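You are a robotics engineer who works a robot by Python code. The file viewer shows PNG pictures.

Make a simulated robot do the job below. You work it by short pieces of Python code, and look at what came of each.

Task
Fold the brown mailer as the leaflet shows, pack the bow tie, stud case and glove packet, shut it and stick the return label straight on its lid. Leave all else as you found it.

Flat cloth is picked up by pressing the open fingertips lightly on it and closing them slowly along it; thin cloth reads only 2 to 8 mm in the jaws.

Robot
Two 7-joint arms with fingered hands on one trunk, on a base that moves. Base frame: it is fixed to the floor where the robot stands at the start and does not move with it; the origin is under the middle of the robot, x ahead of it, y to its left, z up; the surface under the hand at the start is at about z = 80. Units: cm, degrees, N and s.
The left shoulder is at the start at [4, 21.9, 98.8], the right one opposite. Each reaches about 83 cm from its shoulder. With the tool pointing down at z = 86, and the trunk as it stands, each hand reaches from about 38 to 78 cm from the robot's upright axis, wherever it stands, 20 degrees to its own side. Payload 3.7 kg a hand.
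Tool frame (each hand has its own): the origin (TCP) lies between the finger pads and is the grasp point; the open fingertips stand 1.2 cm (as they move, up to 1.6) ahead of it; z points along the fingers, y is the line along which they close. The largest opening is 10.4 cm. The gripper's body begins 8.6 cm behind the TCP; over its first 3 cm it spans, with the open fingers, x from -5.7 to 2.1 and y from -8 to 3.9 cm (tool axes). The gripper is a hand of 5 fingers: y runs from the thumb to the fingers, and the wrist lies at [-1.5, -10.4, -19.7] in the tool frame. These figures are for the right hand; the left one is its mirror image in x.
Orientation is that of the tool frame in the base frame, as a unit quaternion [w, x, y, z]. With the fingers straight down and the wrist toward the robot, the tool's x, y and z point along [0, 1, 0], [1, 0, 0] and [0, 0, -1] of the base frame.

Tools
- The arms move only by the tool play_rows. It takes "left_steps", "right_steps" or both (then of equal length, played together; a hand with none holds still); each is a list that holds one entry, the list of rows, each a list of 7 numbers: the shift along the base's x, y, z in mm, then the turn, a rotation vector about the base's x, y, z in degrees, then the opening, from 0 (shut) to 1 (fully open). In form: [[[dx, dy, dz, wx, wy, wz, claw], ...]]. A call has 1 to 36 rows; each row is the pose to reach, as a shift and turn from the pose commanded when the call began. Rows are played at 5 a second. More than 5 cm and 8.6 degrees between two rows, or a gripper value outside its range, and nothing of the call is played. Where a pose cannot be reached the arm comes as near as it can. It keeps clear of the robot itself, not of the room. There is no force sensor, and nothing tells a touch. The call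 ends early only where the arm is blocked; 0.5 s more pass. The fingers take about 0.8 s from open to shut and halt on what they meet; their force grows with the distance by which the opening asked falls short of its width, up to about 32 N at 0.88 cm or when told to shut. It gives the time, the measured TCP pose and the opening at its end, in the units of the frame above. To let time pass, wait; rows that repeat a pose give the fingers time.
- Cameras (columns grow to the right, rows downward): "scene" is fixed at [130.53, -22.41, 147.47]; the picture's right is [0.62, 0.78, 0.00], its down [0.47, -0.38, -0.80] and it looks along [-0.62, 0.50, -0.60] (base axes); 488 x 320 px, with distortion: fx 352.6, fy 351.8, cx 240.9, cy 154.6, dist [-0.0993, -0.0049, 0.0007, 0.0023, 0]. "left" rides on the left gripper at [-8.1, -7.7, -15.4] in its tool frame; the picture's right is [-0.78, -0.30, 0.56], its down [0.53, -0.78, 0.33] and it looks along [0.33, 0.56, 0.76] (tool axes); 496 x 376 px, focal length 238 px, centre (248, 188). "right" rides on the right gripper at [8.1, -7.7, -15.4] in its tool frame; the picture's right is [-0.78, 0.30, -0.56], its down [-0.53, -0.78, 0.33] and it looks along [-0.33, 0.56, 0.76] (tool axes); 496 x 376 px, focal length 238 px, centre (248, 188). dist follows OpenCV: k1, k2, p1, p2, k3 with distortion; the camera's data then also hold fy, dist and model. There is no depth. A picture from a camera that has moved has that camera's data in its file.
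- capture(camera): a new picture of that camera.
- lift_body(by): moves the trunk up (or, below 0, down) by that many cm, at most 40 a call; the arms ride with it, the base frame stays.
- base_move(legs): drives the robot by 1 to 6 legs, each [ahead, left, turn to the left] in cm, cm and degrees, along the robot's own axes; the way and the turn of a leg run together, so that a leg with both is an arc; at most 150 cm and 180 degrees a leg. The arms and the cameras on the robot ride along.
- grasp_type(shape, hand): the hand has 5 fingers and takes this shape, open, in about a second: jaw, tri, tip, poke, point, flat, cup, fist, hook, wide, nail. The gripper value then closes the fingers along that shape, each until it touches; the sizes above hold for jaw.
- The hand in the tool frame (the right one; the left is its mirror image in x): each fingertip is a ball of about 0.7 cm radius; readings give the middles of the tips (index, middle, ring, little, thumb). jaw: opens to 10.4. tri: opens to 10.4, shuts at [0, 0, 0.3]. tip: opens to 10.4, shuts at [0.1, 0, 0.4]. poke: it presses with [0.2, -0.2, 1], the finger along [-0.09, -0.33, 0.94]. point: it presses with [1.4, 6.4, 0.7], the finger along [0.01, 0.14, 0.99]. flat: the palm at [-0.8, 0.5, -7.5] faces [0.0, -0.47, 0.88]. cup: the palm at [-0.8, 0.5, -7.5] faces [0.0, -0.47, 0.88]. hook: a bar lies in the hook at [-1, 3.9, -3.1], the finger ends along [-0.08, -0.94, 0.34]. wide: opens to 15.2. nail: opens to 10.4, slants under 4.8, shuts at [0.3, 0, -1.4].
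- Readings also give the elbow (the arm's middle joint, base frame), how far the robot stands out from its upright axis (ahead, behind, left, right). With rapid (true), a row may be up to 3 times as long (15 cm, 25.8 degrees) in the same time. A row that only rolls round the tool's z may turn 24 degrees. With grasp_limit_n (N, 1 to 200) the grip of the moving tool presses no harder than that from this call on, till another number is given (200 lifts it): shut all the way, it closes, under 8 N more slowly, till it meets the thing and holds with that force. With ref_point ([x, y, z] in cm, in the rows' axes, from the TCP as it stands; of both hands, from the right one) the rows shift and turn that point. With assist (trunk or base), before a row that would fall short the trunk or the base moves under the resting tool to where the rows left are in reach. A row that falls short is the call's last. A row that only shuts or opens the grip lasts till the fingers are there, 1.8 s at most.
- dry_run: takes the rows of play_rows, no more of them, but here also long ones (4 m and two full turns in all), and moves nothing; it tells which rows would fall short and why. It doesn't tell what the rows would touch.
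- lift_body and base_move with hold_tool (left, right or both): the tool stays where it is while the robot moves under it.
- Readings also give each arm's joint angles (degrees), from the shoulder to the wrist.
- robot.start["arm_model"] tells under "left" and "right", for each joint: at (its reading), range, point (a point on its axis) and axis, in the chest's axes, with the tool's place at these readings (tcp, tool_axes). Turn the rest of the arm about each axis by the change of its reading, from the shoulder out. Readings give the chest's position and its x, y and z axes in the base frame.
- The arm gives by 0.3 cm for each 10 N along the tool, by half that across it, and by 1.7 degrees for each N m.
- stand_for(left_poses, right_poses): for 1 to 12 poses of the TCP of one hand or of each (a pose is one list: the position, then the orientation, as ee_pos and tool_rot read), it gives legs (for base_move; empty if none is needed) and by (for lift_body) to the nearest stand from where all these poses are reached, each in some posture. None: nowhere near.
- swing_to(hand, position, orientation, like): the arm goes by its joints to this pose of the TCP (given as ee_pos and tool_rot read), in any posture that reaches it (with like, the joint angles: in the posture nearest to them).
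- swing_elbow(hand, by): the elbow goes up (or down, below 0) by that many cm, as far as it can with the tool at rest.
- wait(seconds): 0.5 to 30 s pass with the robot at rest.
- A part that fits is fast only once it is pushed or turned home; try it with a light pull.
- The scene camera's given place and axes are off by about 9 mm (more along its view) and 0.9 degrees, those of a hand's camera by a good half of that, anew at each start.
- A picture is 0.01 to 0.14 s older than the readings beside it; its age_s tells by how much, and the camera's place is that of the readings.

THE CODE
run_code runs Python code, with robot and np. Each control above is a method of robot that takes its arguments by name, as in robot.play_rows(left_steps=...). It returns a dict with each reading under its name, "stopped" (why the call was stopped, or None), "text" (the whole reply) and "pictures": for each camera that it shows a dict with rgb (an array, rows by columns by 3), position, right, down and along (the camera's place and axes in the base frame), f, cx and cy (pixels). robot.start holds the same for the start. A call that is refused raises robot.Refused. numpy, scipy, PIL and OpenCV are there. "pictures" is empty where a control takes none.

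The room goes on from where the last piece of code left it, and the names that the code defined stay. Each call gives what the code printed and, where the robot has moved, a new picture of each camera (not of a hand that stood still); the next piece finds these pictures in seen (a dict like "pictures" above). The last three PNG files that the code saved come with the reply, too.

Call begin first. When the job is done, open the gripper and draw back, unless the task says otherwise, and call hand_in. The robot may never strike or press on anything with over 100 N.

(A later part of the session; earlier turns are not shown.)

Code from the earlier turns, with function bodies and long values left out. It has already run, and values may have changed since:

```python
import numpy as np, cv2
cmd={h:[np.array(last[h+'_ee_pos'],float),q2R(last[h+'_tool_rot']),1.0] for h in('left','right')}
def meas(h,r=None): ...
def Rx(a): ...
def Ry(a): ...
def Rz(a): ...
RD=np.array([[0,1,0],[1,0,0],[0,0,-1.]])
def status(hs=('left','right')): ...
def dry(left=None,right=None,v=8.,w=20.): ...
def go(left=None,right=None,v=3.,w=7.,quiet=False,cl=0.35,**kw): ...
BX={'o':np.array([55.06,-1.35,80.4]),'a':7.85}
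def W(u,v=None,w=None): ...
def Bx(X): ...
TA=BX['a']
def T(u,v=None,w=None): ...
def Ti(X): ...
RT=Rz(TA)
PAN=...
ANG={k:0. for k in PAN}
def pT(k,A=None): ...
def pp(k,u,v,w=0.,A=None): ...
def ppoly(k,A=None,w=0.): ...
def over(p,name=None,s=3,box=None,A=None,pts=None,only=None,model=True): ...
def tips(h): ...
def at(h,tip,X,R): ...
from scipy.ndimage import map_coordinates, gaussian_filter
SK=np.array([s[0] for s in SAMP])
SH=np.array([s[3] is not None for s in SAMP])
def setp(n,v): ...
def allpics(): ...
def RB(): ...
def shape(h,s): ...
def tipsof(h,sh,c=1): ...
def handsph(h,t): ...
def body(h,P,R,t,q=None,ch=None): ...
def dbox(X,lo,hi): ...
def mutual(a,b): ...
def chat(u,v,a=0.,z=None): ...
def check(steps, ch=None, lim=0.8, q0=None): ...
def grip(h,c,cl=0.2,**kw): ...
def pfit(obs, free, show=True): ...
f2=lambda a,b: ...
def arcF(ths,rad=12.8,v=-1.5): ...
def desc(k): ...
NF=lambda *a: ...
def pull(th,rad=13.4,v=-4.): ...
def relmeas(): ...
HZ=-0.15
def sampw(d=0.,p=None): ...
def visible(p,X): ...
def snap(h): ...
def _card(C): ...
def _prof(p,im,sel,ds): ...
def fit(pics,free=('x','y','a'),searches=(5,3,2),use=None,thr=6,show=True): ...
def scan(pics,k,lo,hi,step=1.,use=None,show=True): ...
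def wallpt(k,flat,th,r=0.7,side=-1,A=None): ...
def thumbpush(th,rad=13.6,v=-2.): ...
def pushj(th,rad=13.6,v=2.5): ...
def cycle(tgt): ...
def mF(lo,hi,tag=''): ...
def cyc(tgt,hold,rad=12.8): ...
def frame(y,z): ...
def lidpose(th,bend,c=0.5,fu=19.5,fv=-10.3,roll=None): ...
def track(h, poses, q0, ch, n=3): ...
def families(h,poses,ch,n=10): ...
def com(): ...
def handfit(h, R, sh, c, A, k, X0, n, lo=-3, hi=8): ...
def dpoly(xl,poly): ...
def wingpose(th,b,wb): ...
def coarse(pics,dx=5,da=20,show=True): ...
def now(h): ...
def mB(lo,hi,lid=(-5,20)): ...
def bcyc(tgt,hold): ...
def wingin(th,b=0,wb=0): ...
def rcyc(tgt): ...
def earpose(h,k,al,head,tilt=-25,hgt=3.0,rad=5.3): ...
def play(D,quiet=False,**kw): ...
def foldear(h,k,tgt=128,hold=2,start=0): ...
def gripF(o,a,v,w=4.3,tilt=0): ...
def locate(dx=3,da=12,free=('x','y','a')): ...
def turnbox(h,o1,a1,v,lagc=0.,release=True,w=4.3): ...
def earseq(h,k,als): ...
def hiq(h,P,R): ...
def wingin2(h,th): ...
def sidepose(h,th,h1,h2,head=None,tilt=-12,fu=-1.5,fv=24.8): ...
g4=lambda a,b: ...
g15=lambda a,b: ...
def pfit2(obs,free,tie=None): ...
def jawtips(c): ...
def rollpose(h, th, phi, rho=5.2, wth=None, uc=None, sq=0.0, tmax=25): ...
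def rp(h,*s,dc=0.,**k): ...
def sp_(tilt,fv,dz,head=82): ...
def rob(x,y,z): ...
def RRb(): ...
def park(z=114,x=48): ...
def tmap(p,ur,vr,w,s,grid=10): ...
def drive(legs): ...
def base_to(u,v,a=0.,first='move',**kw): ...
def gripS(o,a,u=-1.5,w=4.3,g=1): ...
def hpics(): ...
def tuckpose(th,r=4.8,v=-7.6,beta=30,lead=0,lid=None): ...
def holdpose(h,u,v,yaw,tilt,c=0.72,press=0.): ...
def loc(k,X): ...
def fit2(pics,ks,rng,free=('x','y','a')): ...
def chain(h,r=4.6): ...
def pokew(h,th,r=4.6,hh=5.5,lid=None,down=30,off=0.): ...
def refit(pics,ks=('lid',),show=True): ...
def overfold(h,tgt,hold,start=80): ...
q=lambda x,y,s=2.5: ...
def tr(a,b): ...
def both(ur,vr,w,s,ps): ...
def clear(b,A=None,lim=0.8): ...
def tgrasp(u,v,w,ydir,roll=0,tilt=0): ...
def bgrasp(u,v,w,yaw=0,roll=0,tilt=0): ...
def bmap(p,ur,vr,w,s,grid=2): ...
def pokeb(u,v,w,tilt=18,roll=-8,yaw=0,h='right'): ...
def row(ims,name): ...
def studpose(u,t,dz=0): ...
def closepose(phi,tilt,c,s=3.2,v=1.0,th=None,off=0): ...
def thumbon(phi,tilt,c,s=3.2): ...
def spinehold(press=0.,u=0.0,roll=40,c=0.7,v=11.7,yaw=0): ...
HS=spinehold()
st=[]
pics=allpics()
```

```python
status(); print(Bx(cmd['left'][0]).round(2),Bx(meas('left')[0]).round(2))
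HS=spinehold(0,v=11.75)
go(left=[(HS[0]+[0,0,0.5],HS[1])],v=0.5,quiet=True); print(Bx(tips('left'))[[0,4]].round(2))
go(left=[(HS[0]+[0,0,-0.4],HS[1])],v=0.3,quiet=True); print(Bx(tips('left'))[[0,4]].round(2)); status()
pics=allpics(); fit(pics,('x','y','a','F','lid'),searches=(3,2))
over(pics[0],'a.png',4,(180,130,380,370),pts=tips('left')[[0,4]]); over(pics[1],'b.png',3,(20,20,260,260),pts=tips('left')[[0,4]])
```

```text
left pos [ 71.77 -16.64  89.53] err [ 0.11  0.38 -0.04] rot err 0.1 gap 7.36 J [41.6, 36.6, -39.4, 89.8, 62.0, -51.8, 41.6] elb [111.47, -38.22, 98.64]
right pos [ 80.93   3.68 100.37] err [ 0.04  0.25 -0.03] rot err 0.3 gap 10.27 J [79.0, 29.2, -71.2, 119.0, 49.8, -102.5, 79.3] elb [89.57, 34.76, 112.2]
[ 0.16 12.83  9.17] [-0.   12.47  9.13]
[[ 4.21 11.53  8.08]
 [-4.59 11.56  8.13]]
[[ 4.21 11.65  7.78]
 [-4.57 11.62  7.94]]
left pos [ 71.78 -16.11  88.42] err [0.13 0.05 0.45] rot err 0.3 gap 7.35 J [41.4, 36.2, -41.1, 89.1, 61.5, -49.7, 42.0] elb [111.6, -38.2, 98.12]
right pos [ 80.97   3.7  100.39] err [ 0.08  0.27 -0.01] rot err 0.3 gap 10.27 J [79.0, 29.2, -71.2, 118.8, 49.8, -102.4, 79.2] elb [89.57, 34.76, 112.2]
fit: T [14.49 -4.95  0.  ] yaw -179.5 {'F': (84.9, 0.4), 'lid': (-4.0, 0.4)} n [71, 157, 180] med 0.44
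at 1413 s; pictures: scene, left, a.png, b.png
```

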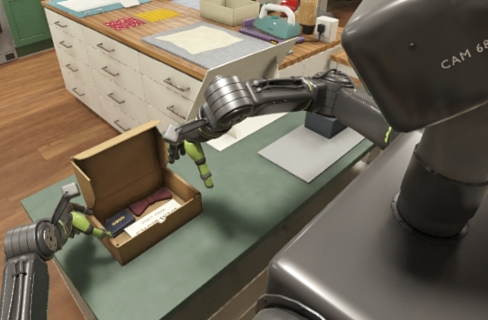

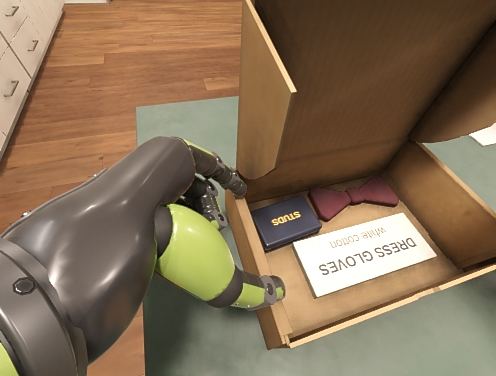

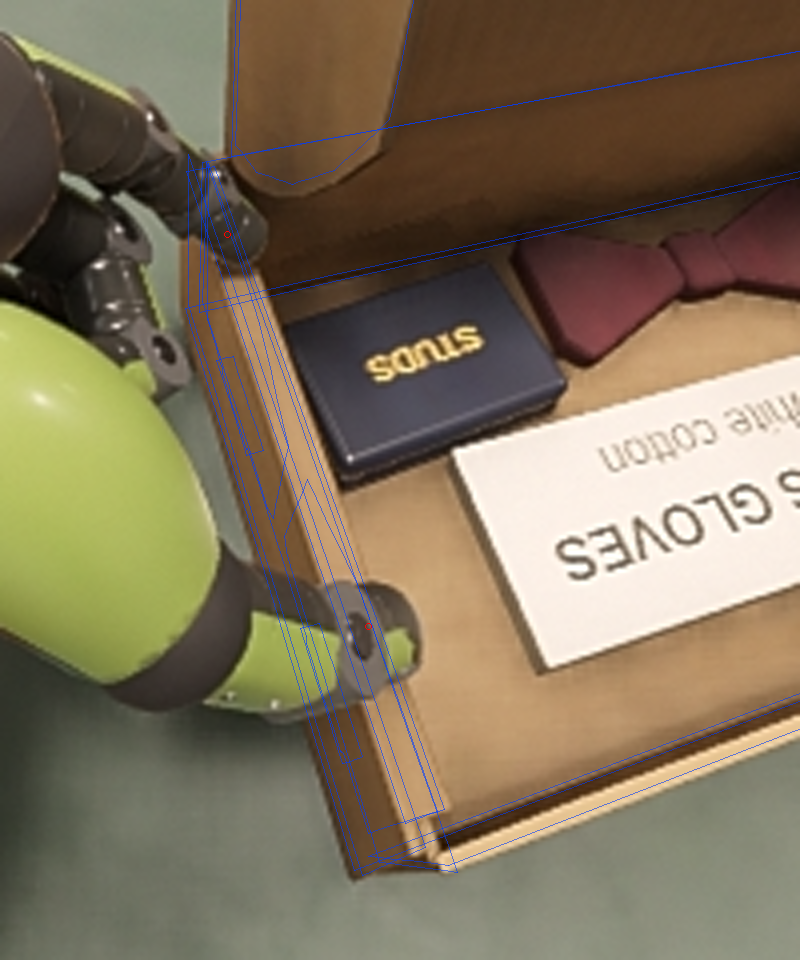

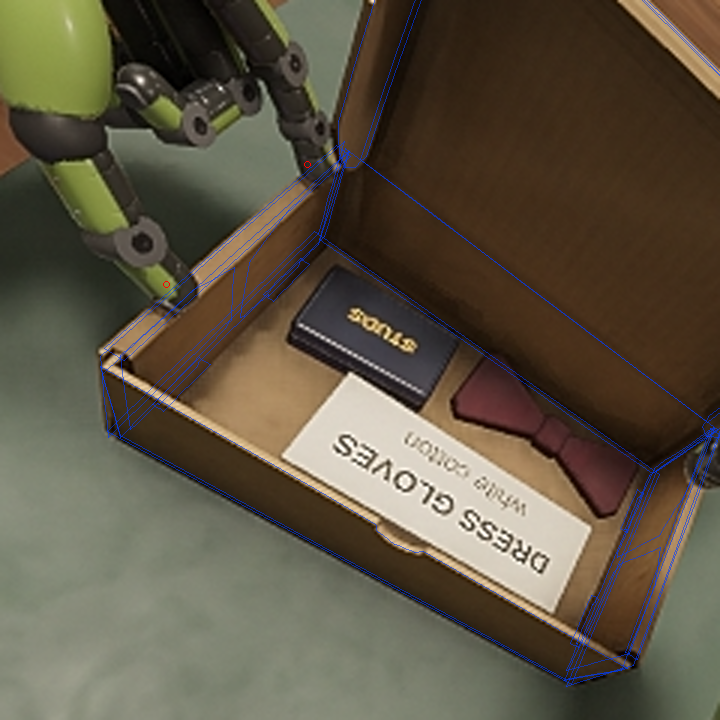

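```python
P,R=cmd['left'][:2]; d=RB()@[0,0.33,0]
go(left=[(P+[0,0,0.9],R),(P+d+[0,0,0.9],R),(P+d+[0,0,-0.1],R)],v=0.35,quiet=True); print(Bx(tips('left'))[[0,4]].round(2))
s0=closepose(-3,-14,1,v=0.5,s=2.6,off=1.0)
ws=[(s0[0]+RB()@[-8,-6,9],s0[1]),(s0[0]+RB()@[-0.5,0,7],s0[1]),s0[:2]]
check([{'left':(*cmd['left'][:2],'tip',0.7),'right':(*w_,'jaw',1)} for w_ in [(W(np.array([-14,-7,30.])),s0[1])]+ws],lim=1.0)
print(dry(right=ws))
pr=snap('right'); over(pr,'b.png',4,(20,20,200,200),pts=tips('left')[[0,4]])
```

```text
[[ 4.49 11.98  7.63]
 [-4.29 12.03  7.7 ]]
0   L [47, 40, -51, 88, 66, -43, 45] {'eFL': ('th2', 0.2), 'eBL': ('idx2', 0.3), 'SL': ('th2', -0.1), 'spL': ('idx2', -0.3), 'IL': ('idx2', 0.1)} R [93, 27, -64, 106, 77, -111, 75] {} M('cam', 'idx2', 19.3)
1   L [47, 40, -51, 88, 66, -43, 45] {'eFL': ('th2', 0.2), 'eBL': ('idx2', 0.3), 'SL': ('th2', -0.1), 'spL': ('idx2', -0.3), 'IL': ('idx2', 0.1)} R [93, 16, -65, 79, 66, -104, 57] {} M('cam', 'th2', 17.9)
2   L [47, 40, -51, 88, 66, -43, 45] {'eFL': ('th2', 0.2), 'eBL': ('idx2', 0.3), 'SL': ('th2', -0.1), 'spL': ('idx2', -0.3), 'IL': ('idx2', 0.1)} R [95, -2, -67, 45, 60, -93, 43] {} M('cam', 'th2', 12.8)
3   L [47, 40, -51, 88, 66, -43, 45] {'eFL': ('th2', 0.2), 'eBL': ('idx2', 0.3), 'SL': ('th2', -0.1), 'spL': ('idx2', -0.3), 'IL': ('idx2', 0.1)} R [87, -1, -69, 49, 57, -88, 46] {} M('cam', 'cam', 11.0)
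every row is in reach
right fingertips at the last pose, as now bent (base frame): [[61.0, -7.8, 99.3], [60.4, -6.2, 99.3], [60.1, -4.5, 99.5], [59.6, -3.1, 101.5], [71.9, -5.6, 102.3]]
at 1415 s; pictures: scene, left, b.png
```

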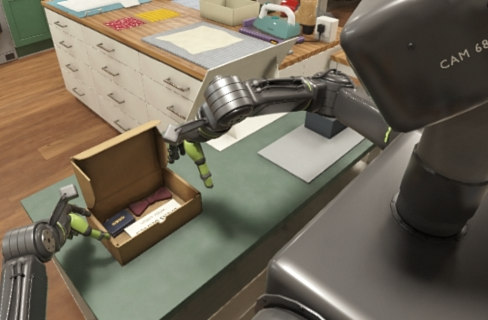

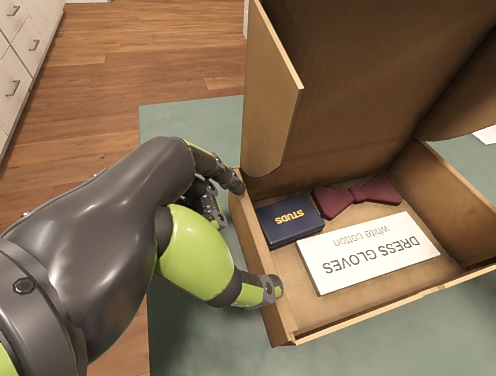

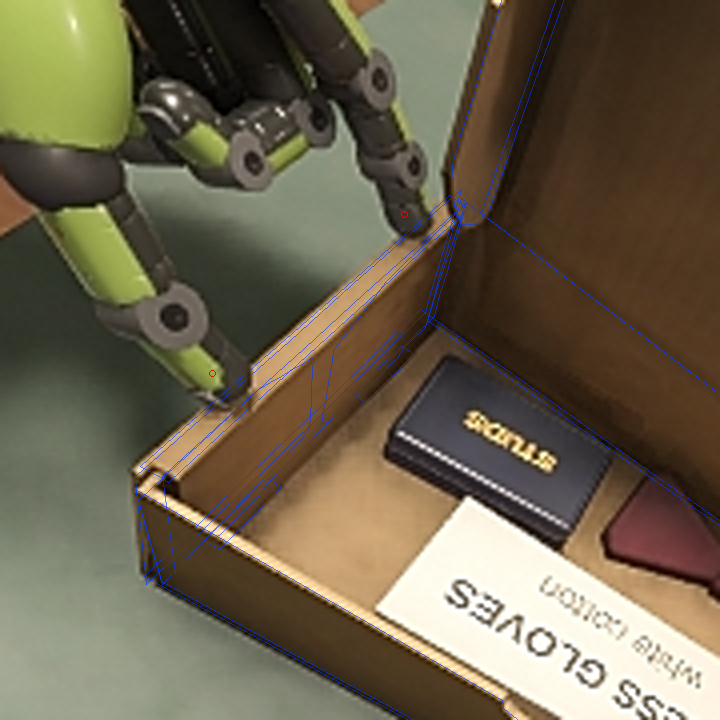

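```python
go(right=[(W(np.array([-14,-7,30.])),s0[1])]+ws[:2],quiet=True); go(right=ws[2:],v=1.5,quiet=True)
go(right=[closepose(p_,t,1,v=0.5,s=s)[:3] for p_,t,s in((-3,-14,2.6),(6,-10,2.7),(15,-5,2.8),(23,0,3.0),(31,5,3.2))],v=0.7,w=3,quiet=True)
status(); print(Bx(tips('left'))[[0,4]].round(2))
pics=allpics(); ANG['lid']=28; refit(pics); fit(pics,('x','y','a','lid','tuck','wL','wR'),searches=(3,2))
over(pics[0],'a.png',2); over(pics[2],'b.png',4,(20,80,260,280))
```

```text
left pos [ 71.7  -16.39  88.  ] err [0.   0.09 0.13] rot err 0.3 gap 7.22 J [41.3, 36.5, -40.9, 89.2, 61.9, -50.2, 41.7] elb [111.55, -37.93, 97.66]
right pos [74.02 -5.36 97.52] err [ 0.12 -0.06  0.06] rot err 0.4 gap 10.18 J [92.8, 15.9, -93.6, 96.8, 49.8, -82.0, 86.2] elb [88.02, 27.22, 117.91]
[[ 4.49 11.92  7.25]
 [-4.35 11.84  7.54]]
fit: T [14.96 -4.63  0.  ] yaw -180.5 {'F': (89.1, 0.3)} n [48, 82, 69] med 0.60
scan lid 27.0 per cam [27.  16.5 25.5] contrast 2.1
fit: T [14.96 -4.63  0.  ] yaw -180.5 {'lid': (26.3, 0.1)} n [8, 20, 32] med 0.69
fit: T [14.97 -4.61  0.  ] yaw -180.4 {'lid': (26.4, 0.2), 'tuck': (65.2, 1.0), 'wL': (96.5, 0.5), 'wR': (99.8, 1.3)} n [73, 116, 135] med 0.56
at 1423 s; pictures: scene, right, left, a.png, b.png
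```

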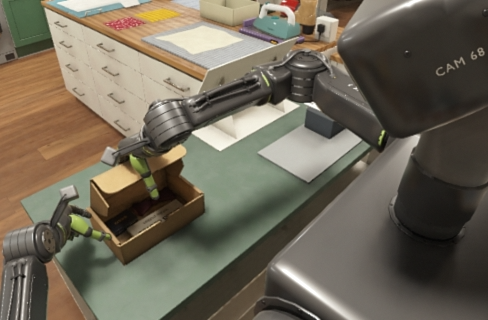

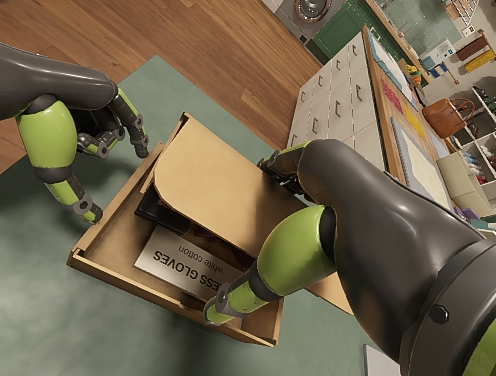

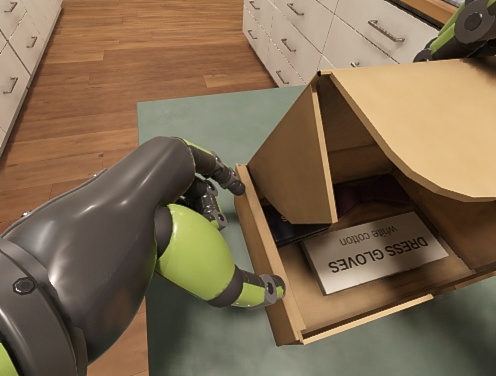

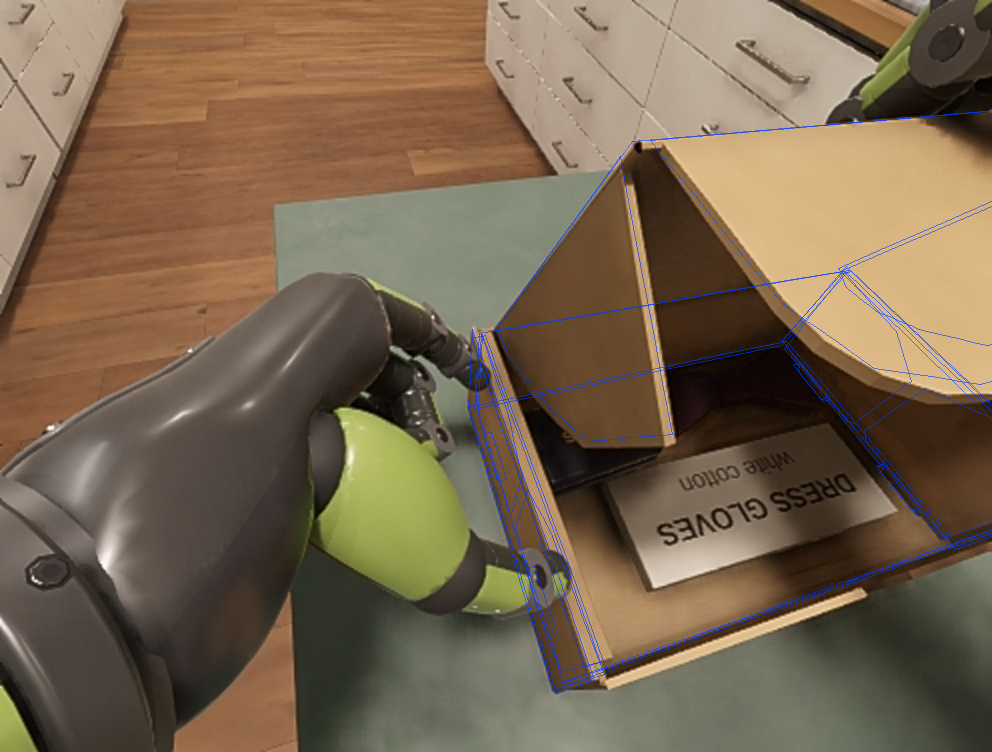

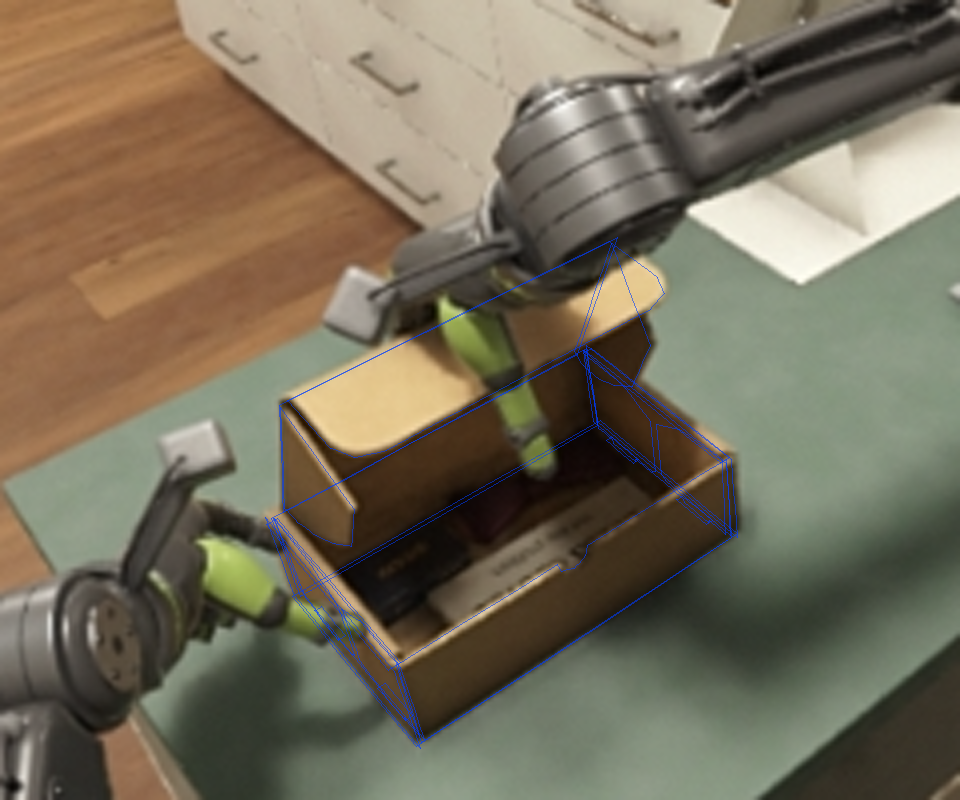

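```python
ANG['F']=84; fit(pics,('x','y','a','lid','F','B'),searches=(3,2))
P,R=cmd['left'][:2]
go(left=[(P+[0,0,1.1],R)],v=0.35,quiet=True)
pics=allpics(); fit(pics,('x','y','a','lid'),searches=(4,3,2))
HS=spinehold(0,v=11.75,roll=34)
go(left=[(HS[0]+[0,0,0.7],HS[1])],v=0.4,w=3,quiet=True); print(Bx(tips('left'))[[0,4]].round(2))
go(left=[(HS[0]+[0,0,-0.45],HS[1])],v=0.3,quiet=True); print(Bx(tips('left'))[[0,4]].round(2)); status()
pics=allpics(); fit(pics,('x','y','a','lid'),searches=(4,3,2))
over(pics[0],'a.png',2); over(pics[1],'b.png',3,(20,60,320,376),pts=tips('left')[[0,4]])
```

```text
fit: T [14.96 -4.6   0.  ] yaw -180.4 {'lid': (23.5, 0.9), 'F': (86.0, 0.3), 'B': (93.1, 0.7)} n [69, 126, 140] med 0.41
fit: T [14.79 -4.38  0.  ] yaw -180.6 {'lid': (24.4, 0.1)} n [103, 135, 145] med 0.45
[[ 4.17 11.59  8.25]
 [-4.48 11.69  8.32]]
[[ 4.38 11.77  7.58]
 [-4.49 11.79  7.79]]
left pos [ 71.77 -15.6   88.35] err [ 0.01 -0.08  0.41] rot err 0.2 gap 7.2 J [44.2, 35.2, -43.3, 90.9, 56.0, -55.2, 44.8] elb [110.44, -37.61, 98.54]
right pos [74.07 -5.31 97.49] err [ 0.17 -0.01  0.03] rot err 0.2 gap 10.09 J [92.7, 16.0, -93.6, 96.7, 50.0, -82.1, 86.0] elb [88.02, 27.22, 117.91]
fit: T [14.7  -4.16  0.  ] yaw -181.3 {'lid': (25.2, 0.2)} n [25, 86, 72] med 0.59
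at 1426 s; pictures: scene, left, a.png, b.png
```

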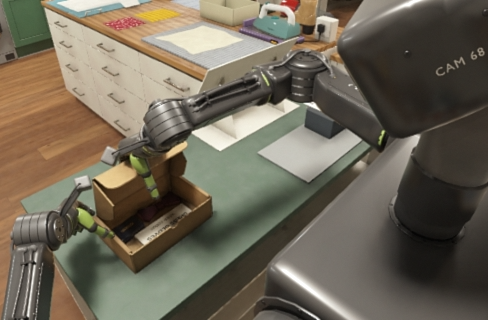

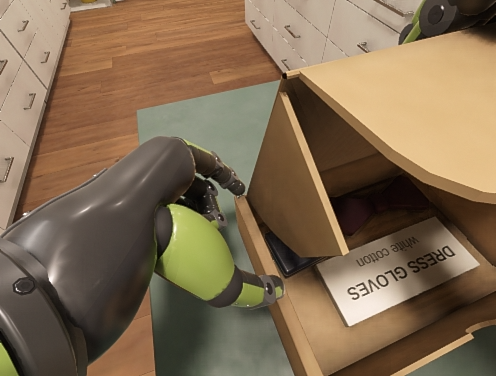

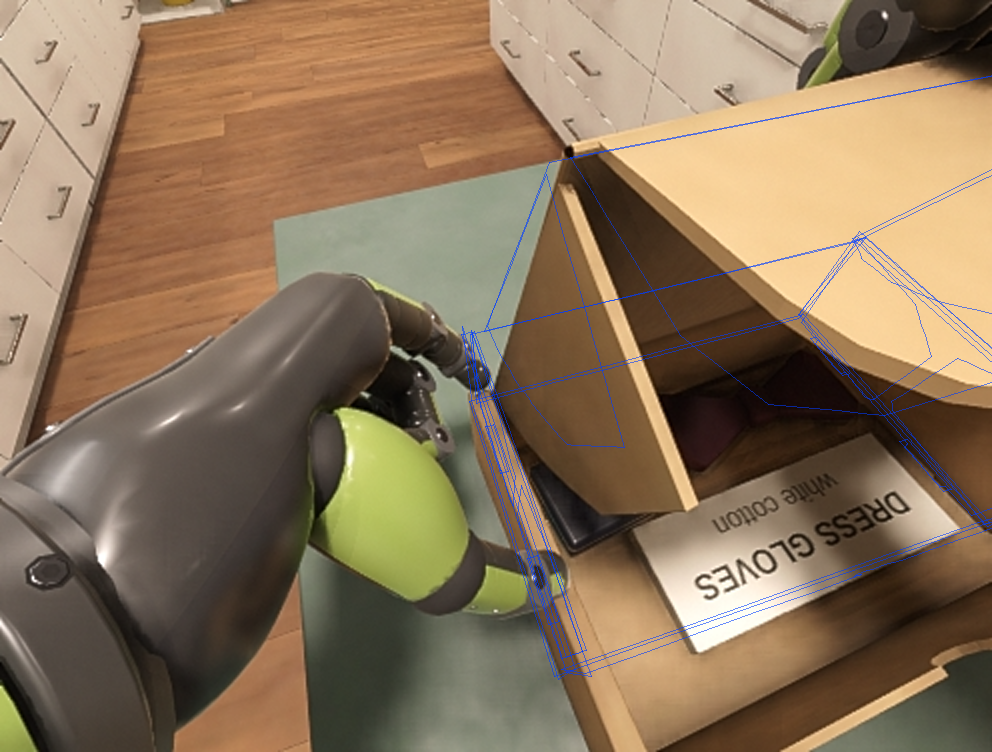

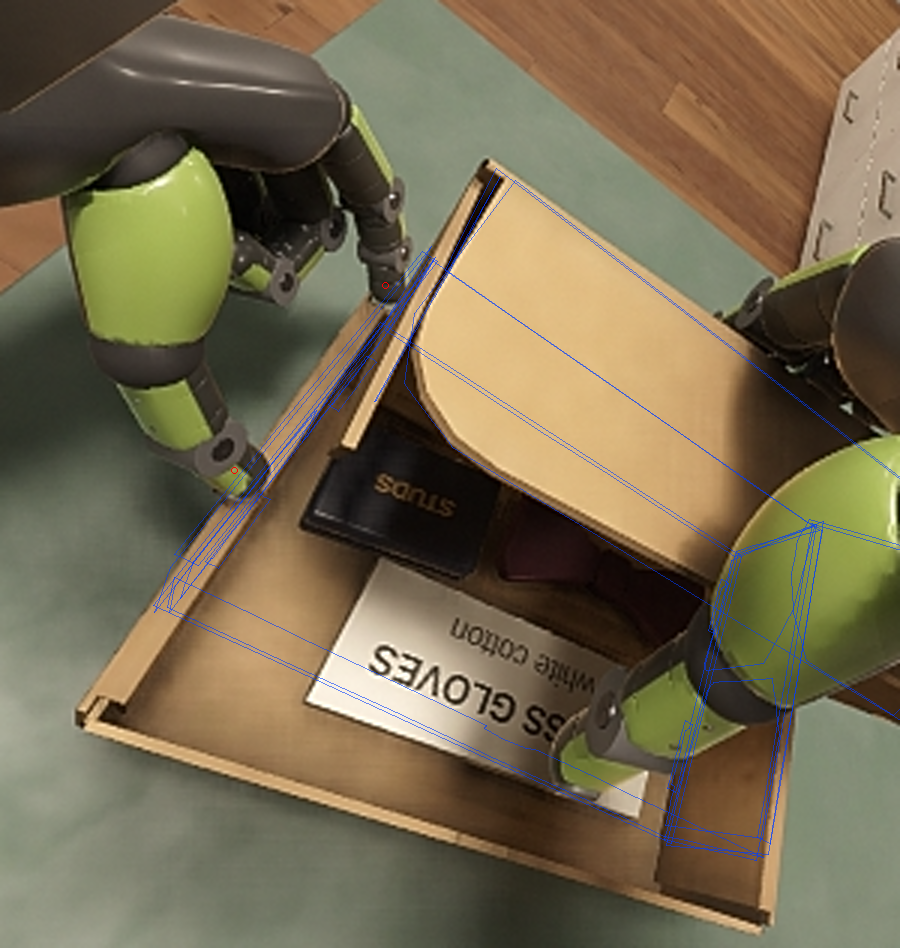

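```python
P,R=cmd['right'][:2]
go(right=[(P+RB()@[3.5,0,1],R)],v=0.8,quiet=True)
P,R=cmd['left'][:2]; go(left=[(P+[0,0,1.5],R),(P+RB()@[-2,1.5,2.2],R)],v=0.5,quiet=True)
pics=allpics(); BX['o']=T(17.7,-3.7,0); BX['a']=TA-177; ANG.update(lid=0,B=91,F=84.5)
coarse(pics,2,6); refit(pics); fit(pics,('x','y','a','lid','F','B','tuck','wL'),searches=(3,2))
over(pics[0],'a.png',2); over(pics[1],'b.png',2)
```

```text
coarse [16.4 -3.8  0. ] -174.1 109
fit: T [16.76 -3.88  0.  ] yaw -176.5 {'F': (83.7, 0.8)} n [27, 74, 84] med 0.41
scan lid 8.0 per cam [8.  8.  6.5] contrast 2.5
fit: T [16.76 -3.88  0.  ] yaw -176.5 {'lid': (7.6, 0.1)} n [9, 9, 27] med 0.45
fit: T [16.78 -3.9   0.  ] yaw -176.5 {'lid': (4.5, 1.5), 'F': (83.8, 0.6), 'B': (93.5, 1.1), 'tuck': (64.8, 0.8), 'wL': (95.0, 0.6)} n [47, 98, 149] med 0.38
at 1430 s; pictures: scene, right, left, a.png, b.png
```

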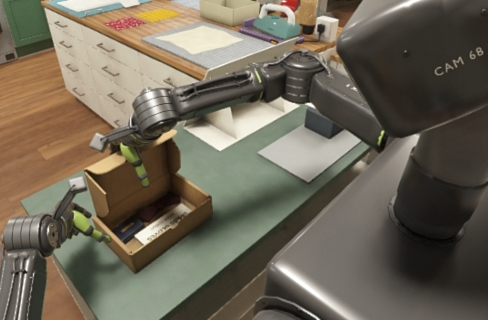

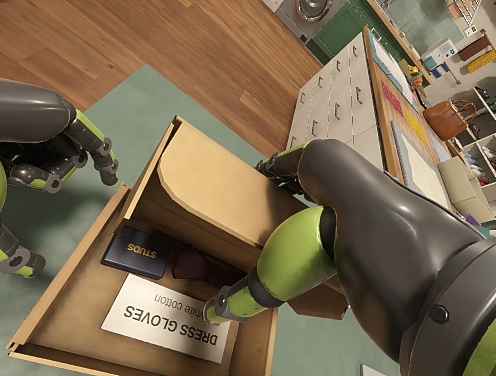

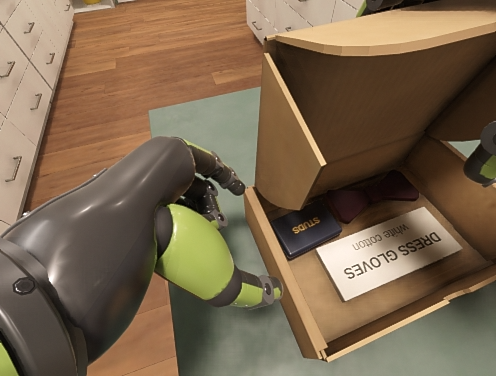

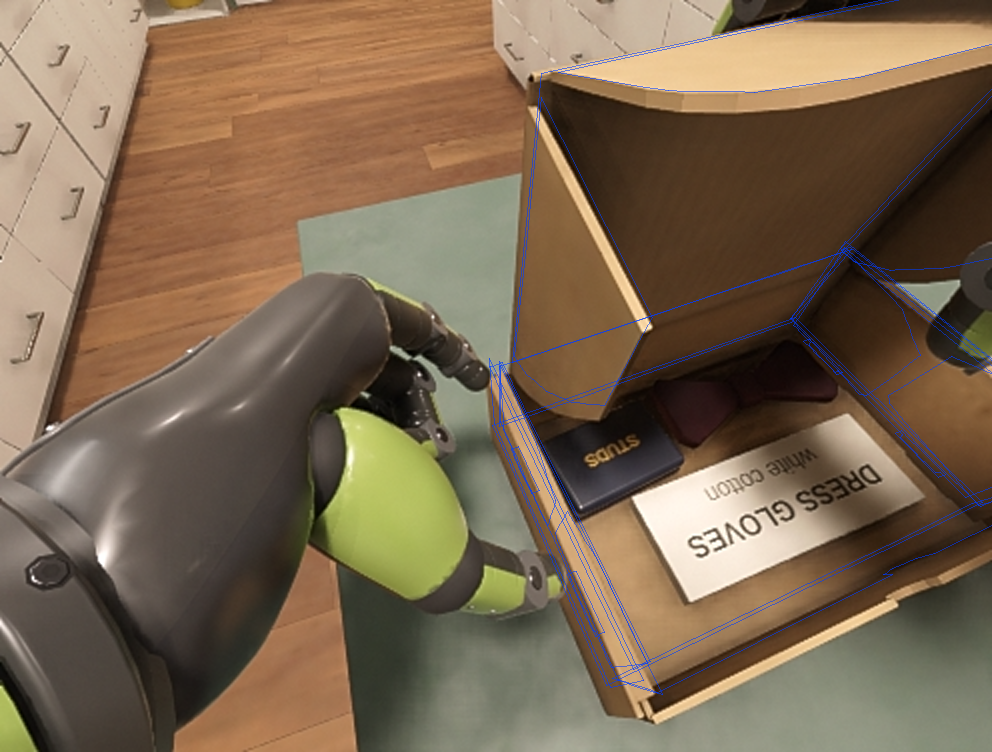

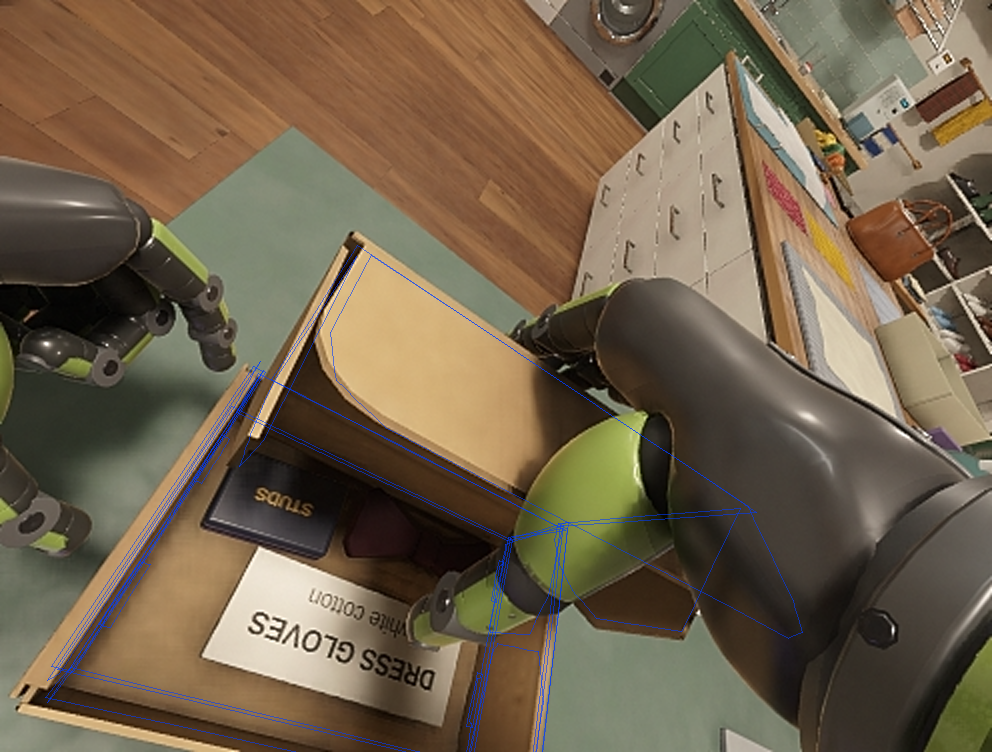

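```python
def escore(pics,use=None):
    m=~SH&(np.isin(SK,use) if use else True); tot=0
    for p in pics:
        im=gaussian_filter(p['rgb'].astype(float),(0.7,0.7,0)); ok,uv,nn,C=_prof(p,im,m,np.array([-1.5,0,1.5]))
        g=np.maximum(np.linalg.norm(C[:,0]-C[:,1],axis=-1),np.linalg.norm(C[:,2]-C[:,1],axis=-1)); tot+=(np.minimum(g,45)*_card(C).any(1)).sum()
    return tot
TRAY=[k for k in PAN if k not in('lid','tuck','wL','wR','B')]
def multifit(pics,du=(-1,0,1),dv=(-0.7,0,0.7),da=(-3,0,3)):
    o0,a0=BX['o'].copy(),BX['a']; res=[]
    for x in du:
      for y in dv:
        for a in da:
            BX['o']=o0+RT@[x,y,0]; BX['a']=a0+a; fit(pics,('x','y','a'),use=TRAY,searches=(4,2),show=False); res.append((escore(pics,TRAY),BX['o'].copy(),BX['a']))
    res.sort(key=lambda r:-r[0]); _,BX['o'],BX['a']=res[0]
    print([(round(s),Ti(o).round(1).tolist()[:2],round(a-TA,1)) for s,o,a in res[:3]])
ANG.update(B=91,F=84); multifit(pics,du=(0,0.8,1.6)); scan(pics,'lid',-10,15,1.5)
fit(pics,('x','y','a','lid','F','tuck','wL'),searches=(3,2))
over(pics[0],'a.png',2); over(pics[1],'b.png',2)
```

```text
[(8184, [17.5, -4.6], np.float64(-176.8)), (7869, [17.5, -4.5], np.float64(-176.0)), (7621, [17.4, -4.6], np.float64(-177.9))]
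scan lid 6.5 per cam [6.5 6.5 6.5] contrast 2.0
fit: T [17.71 -4.55  0.  ] yaw -177.3 {'lid': (5.2, 0.3), 'F': (85.8, 0.3), 'tuck': (66.6, 0.9), 'wL': (94.7, 0.4)} n [79, 109, 156] med 0.54
at 1430 s; pictures: a.png, b.png
```

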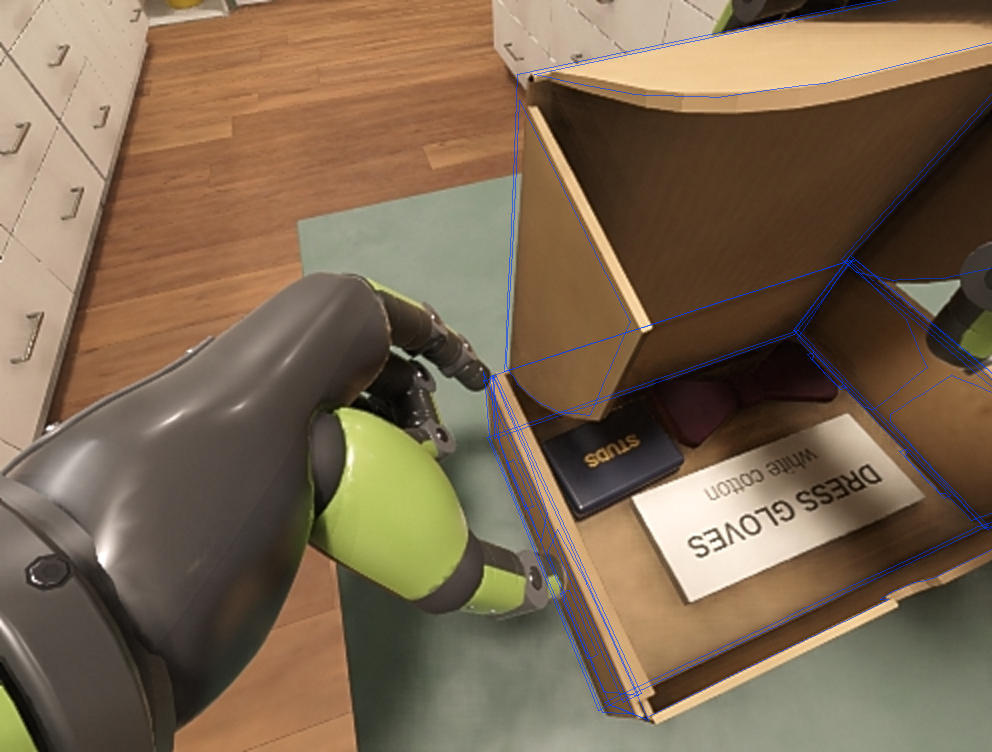

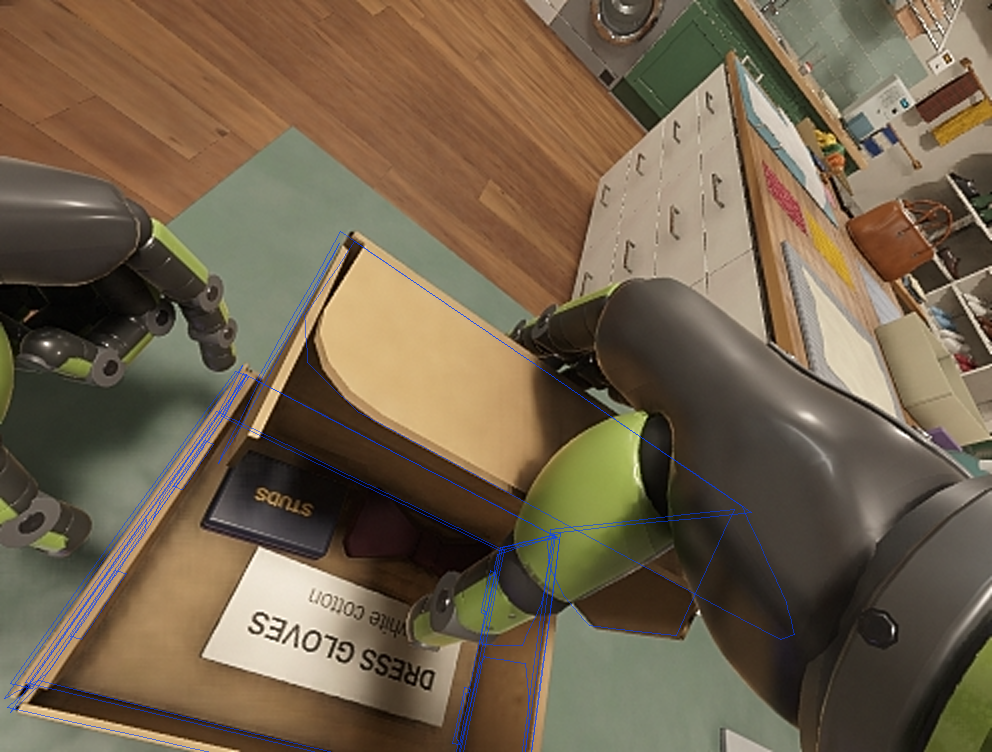

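```python
BX['o']=T(17.7,-4.25,0); fit(pics,('x','y','a','lid','F','tuck','wL'),searches=(2,1.5)); print(escore(pics,TRAY))
over(pics[1],'b.png',2)
HS=spinehold(0,v=11.65,roll=30)
go(left=[(HS[0]+[0,0,0.8],HS[1])],v=0.6,w=3,quiet=True); print(Bx(tips('left'))[[0,4]].round(2))
go(left=[(HS[0]+[0,0,-0.5],HS[1])],v=0.3,quiet=True); print(Bx(tips('left'))[[0,4]].round(2)); status()
pics=allpics(); fit(pics,('x','y','a','lid'),searches=(2,1.5))
over(pics[0],'a.png',2); over(pics[1],'c.png',3,(0,60,260,376),pts=tips('left')[[0,4]])
```

```text
fit: T [17.82 -4.28  0.  ] yaw -177.5 {'lid': (4.7, 0.2), 'F': (86.7, 0.3), 'tuck': (67.6, 0.5), 'wL': (94.6, 0.3)} n [92, 77, 151] med 0.27
7572.755394547365
[[ 4.25 11.47  8.37]
 [-4.59 11.57  8.43]]
[[ 4.27 11.52  7.71]
 [-4.69 11.44  7.97]]
left pos [ 75.48 -14.71  88.48] err [0.1  0.09 0.58] rot err 0.1 gap 7.24 J [40.6, 37.9, -43.6, 103.0, 45.4, -60.8, 56.5] elb [112.37, -38.79, 97.86]
right pos [70.6  -5.63 98.52] err [0.18 0.07 0.06] rot err 0.2 gap 9.72 J [92.8, 14.4, -92.4, 88.4, 51.3, -78.7, 79.9] elb [88.0, 26.31, 117.95]
fit: T [17.7  -4.27  0.  ] yaw -177.3 {'lid': (5.0, 0.1)} n [74, 92, 136] med 0.43
at 1435 s; pictures: scene, left, b.png, a.png, c.png
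```

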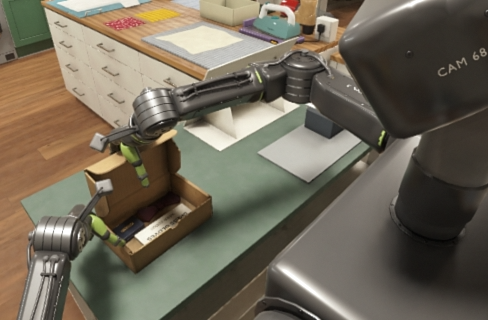

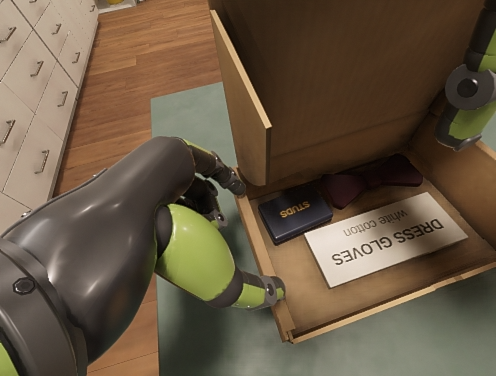

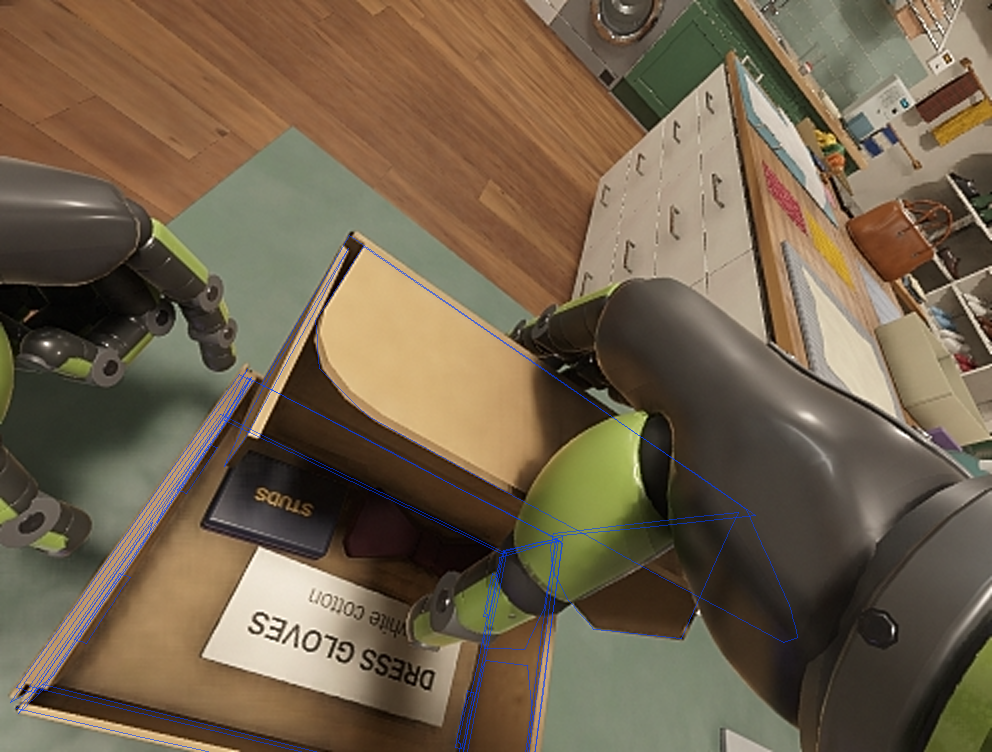

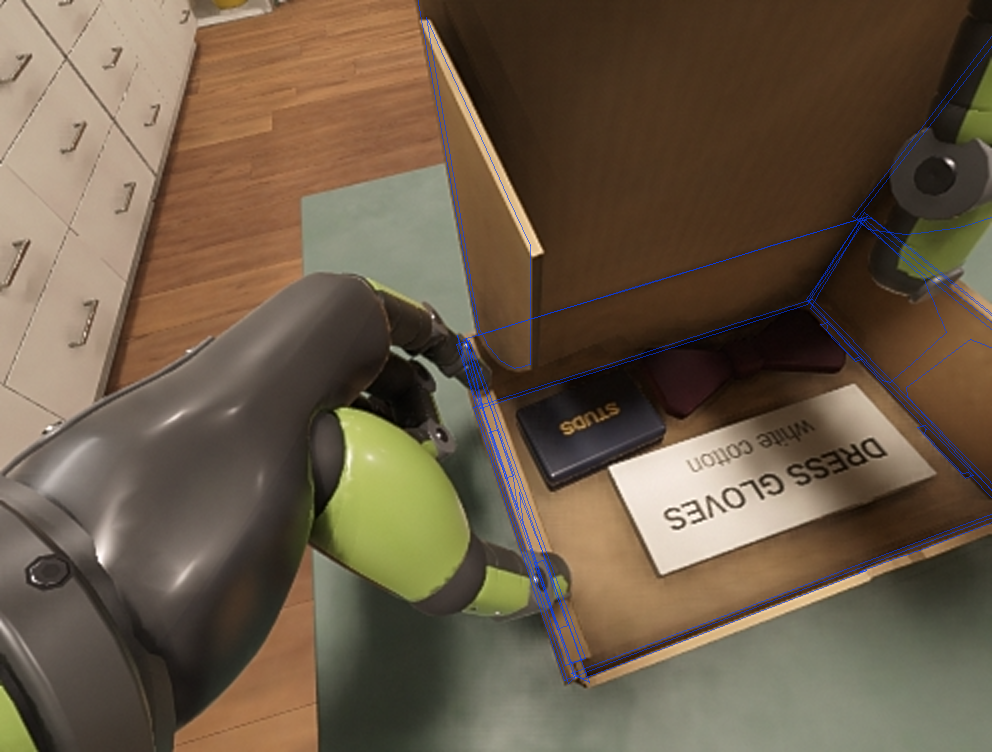

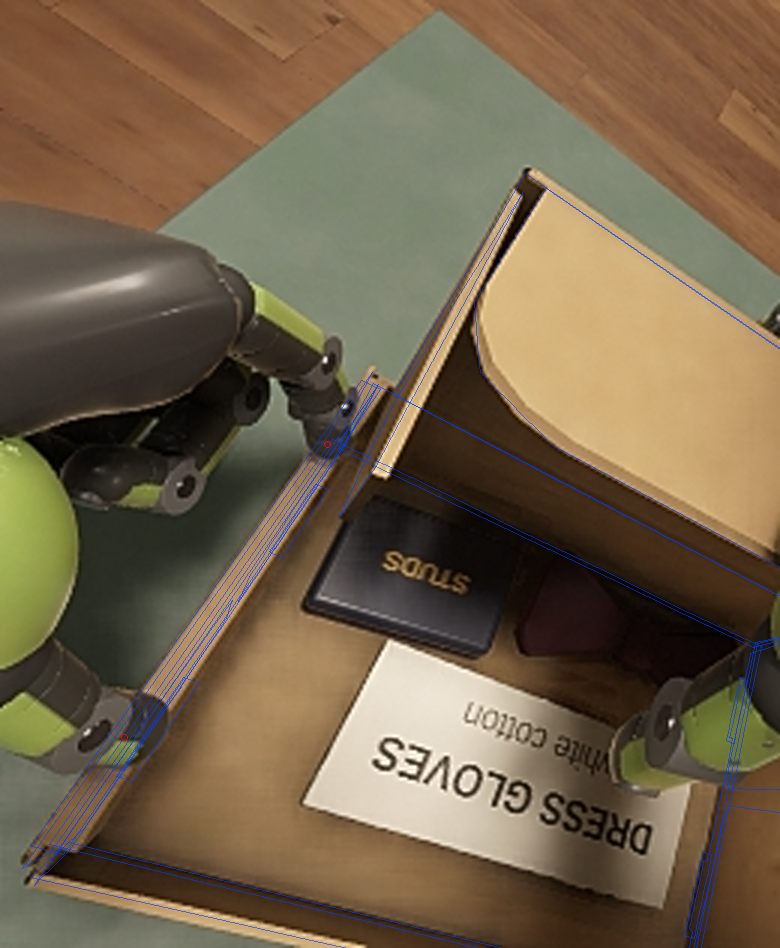

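```python
seq=((5,-9,2.8),(14,-5,2.8),(23,0,3.0),(31,5,3.2),(40,11,3.2),(50,19,3.2))
st=[]
for phi,tilt,s in seq[1:]:
    P,R,c,A=closepose(phi,tilt,1,v=0.,s=s); st.append({'left':(*cmd['left'][:2],'tip',0.7),'right':(P,R,'jaw',c),'A':{'lid':round(A['lid'])}})
for s_ in st: print(mutual(body('left',*s_['left'][:2],tipsof('left','tip',.7)),body('right',*s_['right'][:2],tipsof('right','jaw',1))))
go(right=[closepose(5,-9,1,v=0,s=2.8,off=0.6)[:3]]+[closepose(p_,t,1,v=0.,s=s)[:3] for p_,t,s in seq],v=0.7,w=3,quiet=True)
status(); print(Bx(tips('left'))[[0,4]].round(2))
pics=allpics(); ANG['lid']=47; multifit(pics,du=(0,0.8),dv=(0,),da=(0,-2)); scan(pics,'lid',30,60,1.5); fit(pics,('x','y','a','lid','tuck'),searches=(2,1.5))
over(pics[0],'a.png',2); over(pics[2],'b.png',4,(20,80,260,280))
```

```text
('cam', 'cam', 5.5)
('cam', 'cam', 4.0)
('cam', 'cam', 3.3)
('cam', 'cam', 3.9)
('cam', 'cam', 6.1)
left pos [ 75.43 -14.79  88.49] err [0.05 0.01 0.59] rot err 0.2 gap 7.06 J [41.0, 38.1, -44.2, 102.8, 45.5, -60.5, 56.9] elb [112.25, -38.72, 98.17]
right pos [79.92 -3.01 93.78] err [ 0.19  0.03 -0.04] rot err 0.1 gap 9.68 J [87.7, 19.6, -102.6, 118.3, 26.4, -91.0, 103.9] elb [88.06, 29.38, 115.08]
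[[ 4.24 11.61  7.71]
 [-4.51 11.67  7.81]]
[(2617, [18.0, -4.2], np.float64(-177.6)), (2128, [17.9, -4.3], np.float64(-178.9)), (2039, [18.2, -4.5], np.float64(-177.7))]
scan lid 46.5 per cam [39.  46.5 45. ] contrast 1.4
fit: T [17.96 -4.16  0.  ] yaw -177.6 {'lid': (46.5, 0.6), 'tuck': (64.2, 5.4)} n [41, 42, 68] med 0.28
at 1442 s; pictures: scene, right, a.png, b.png
```

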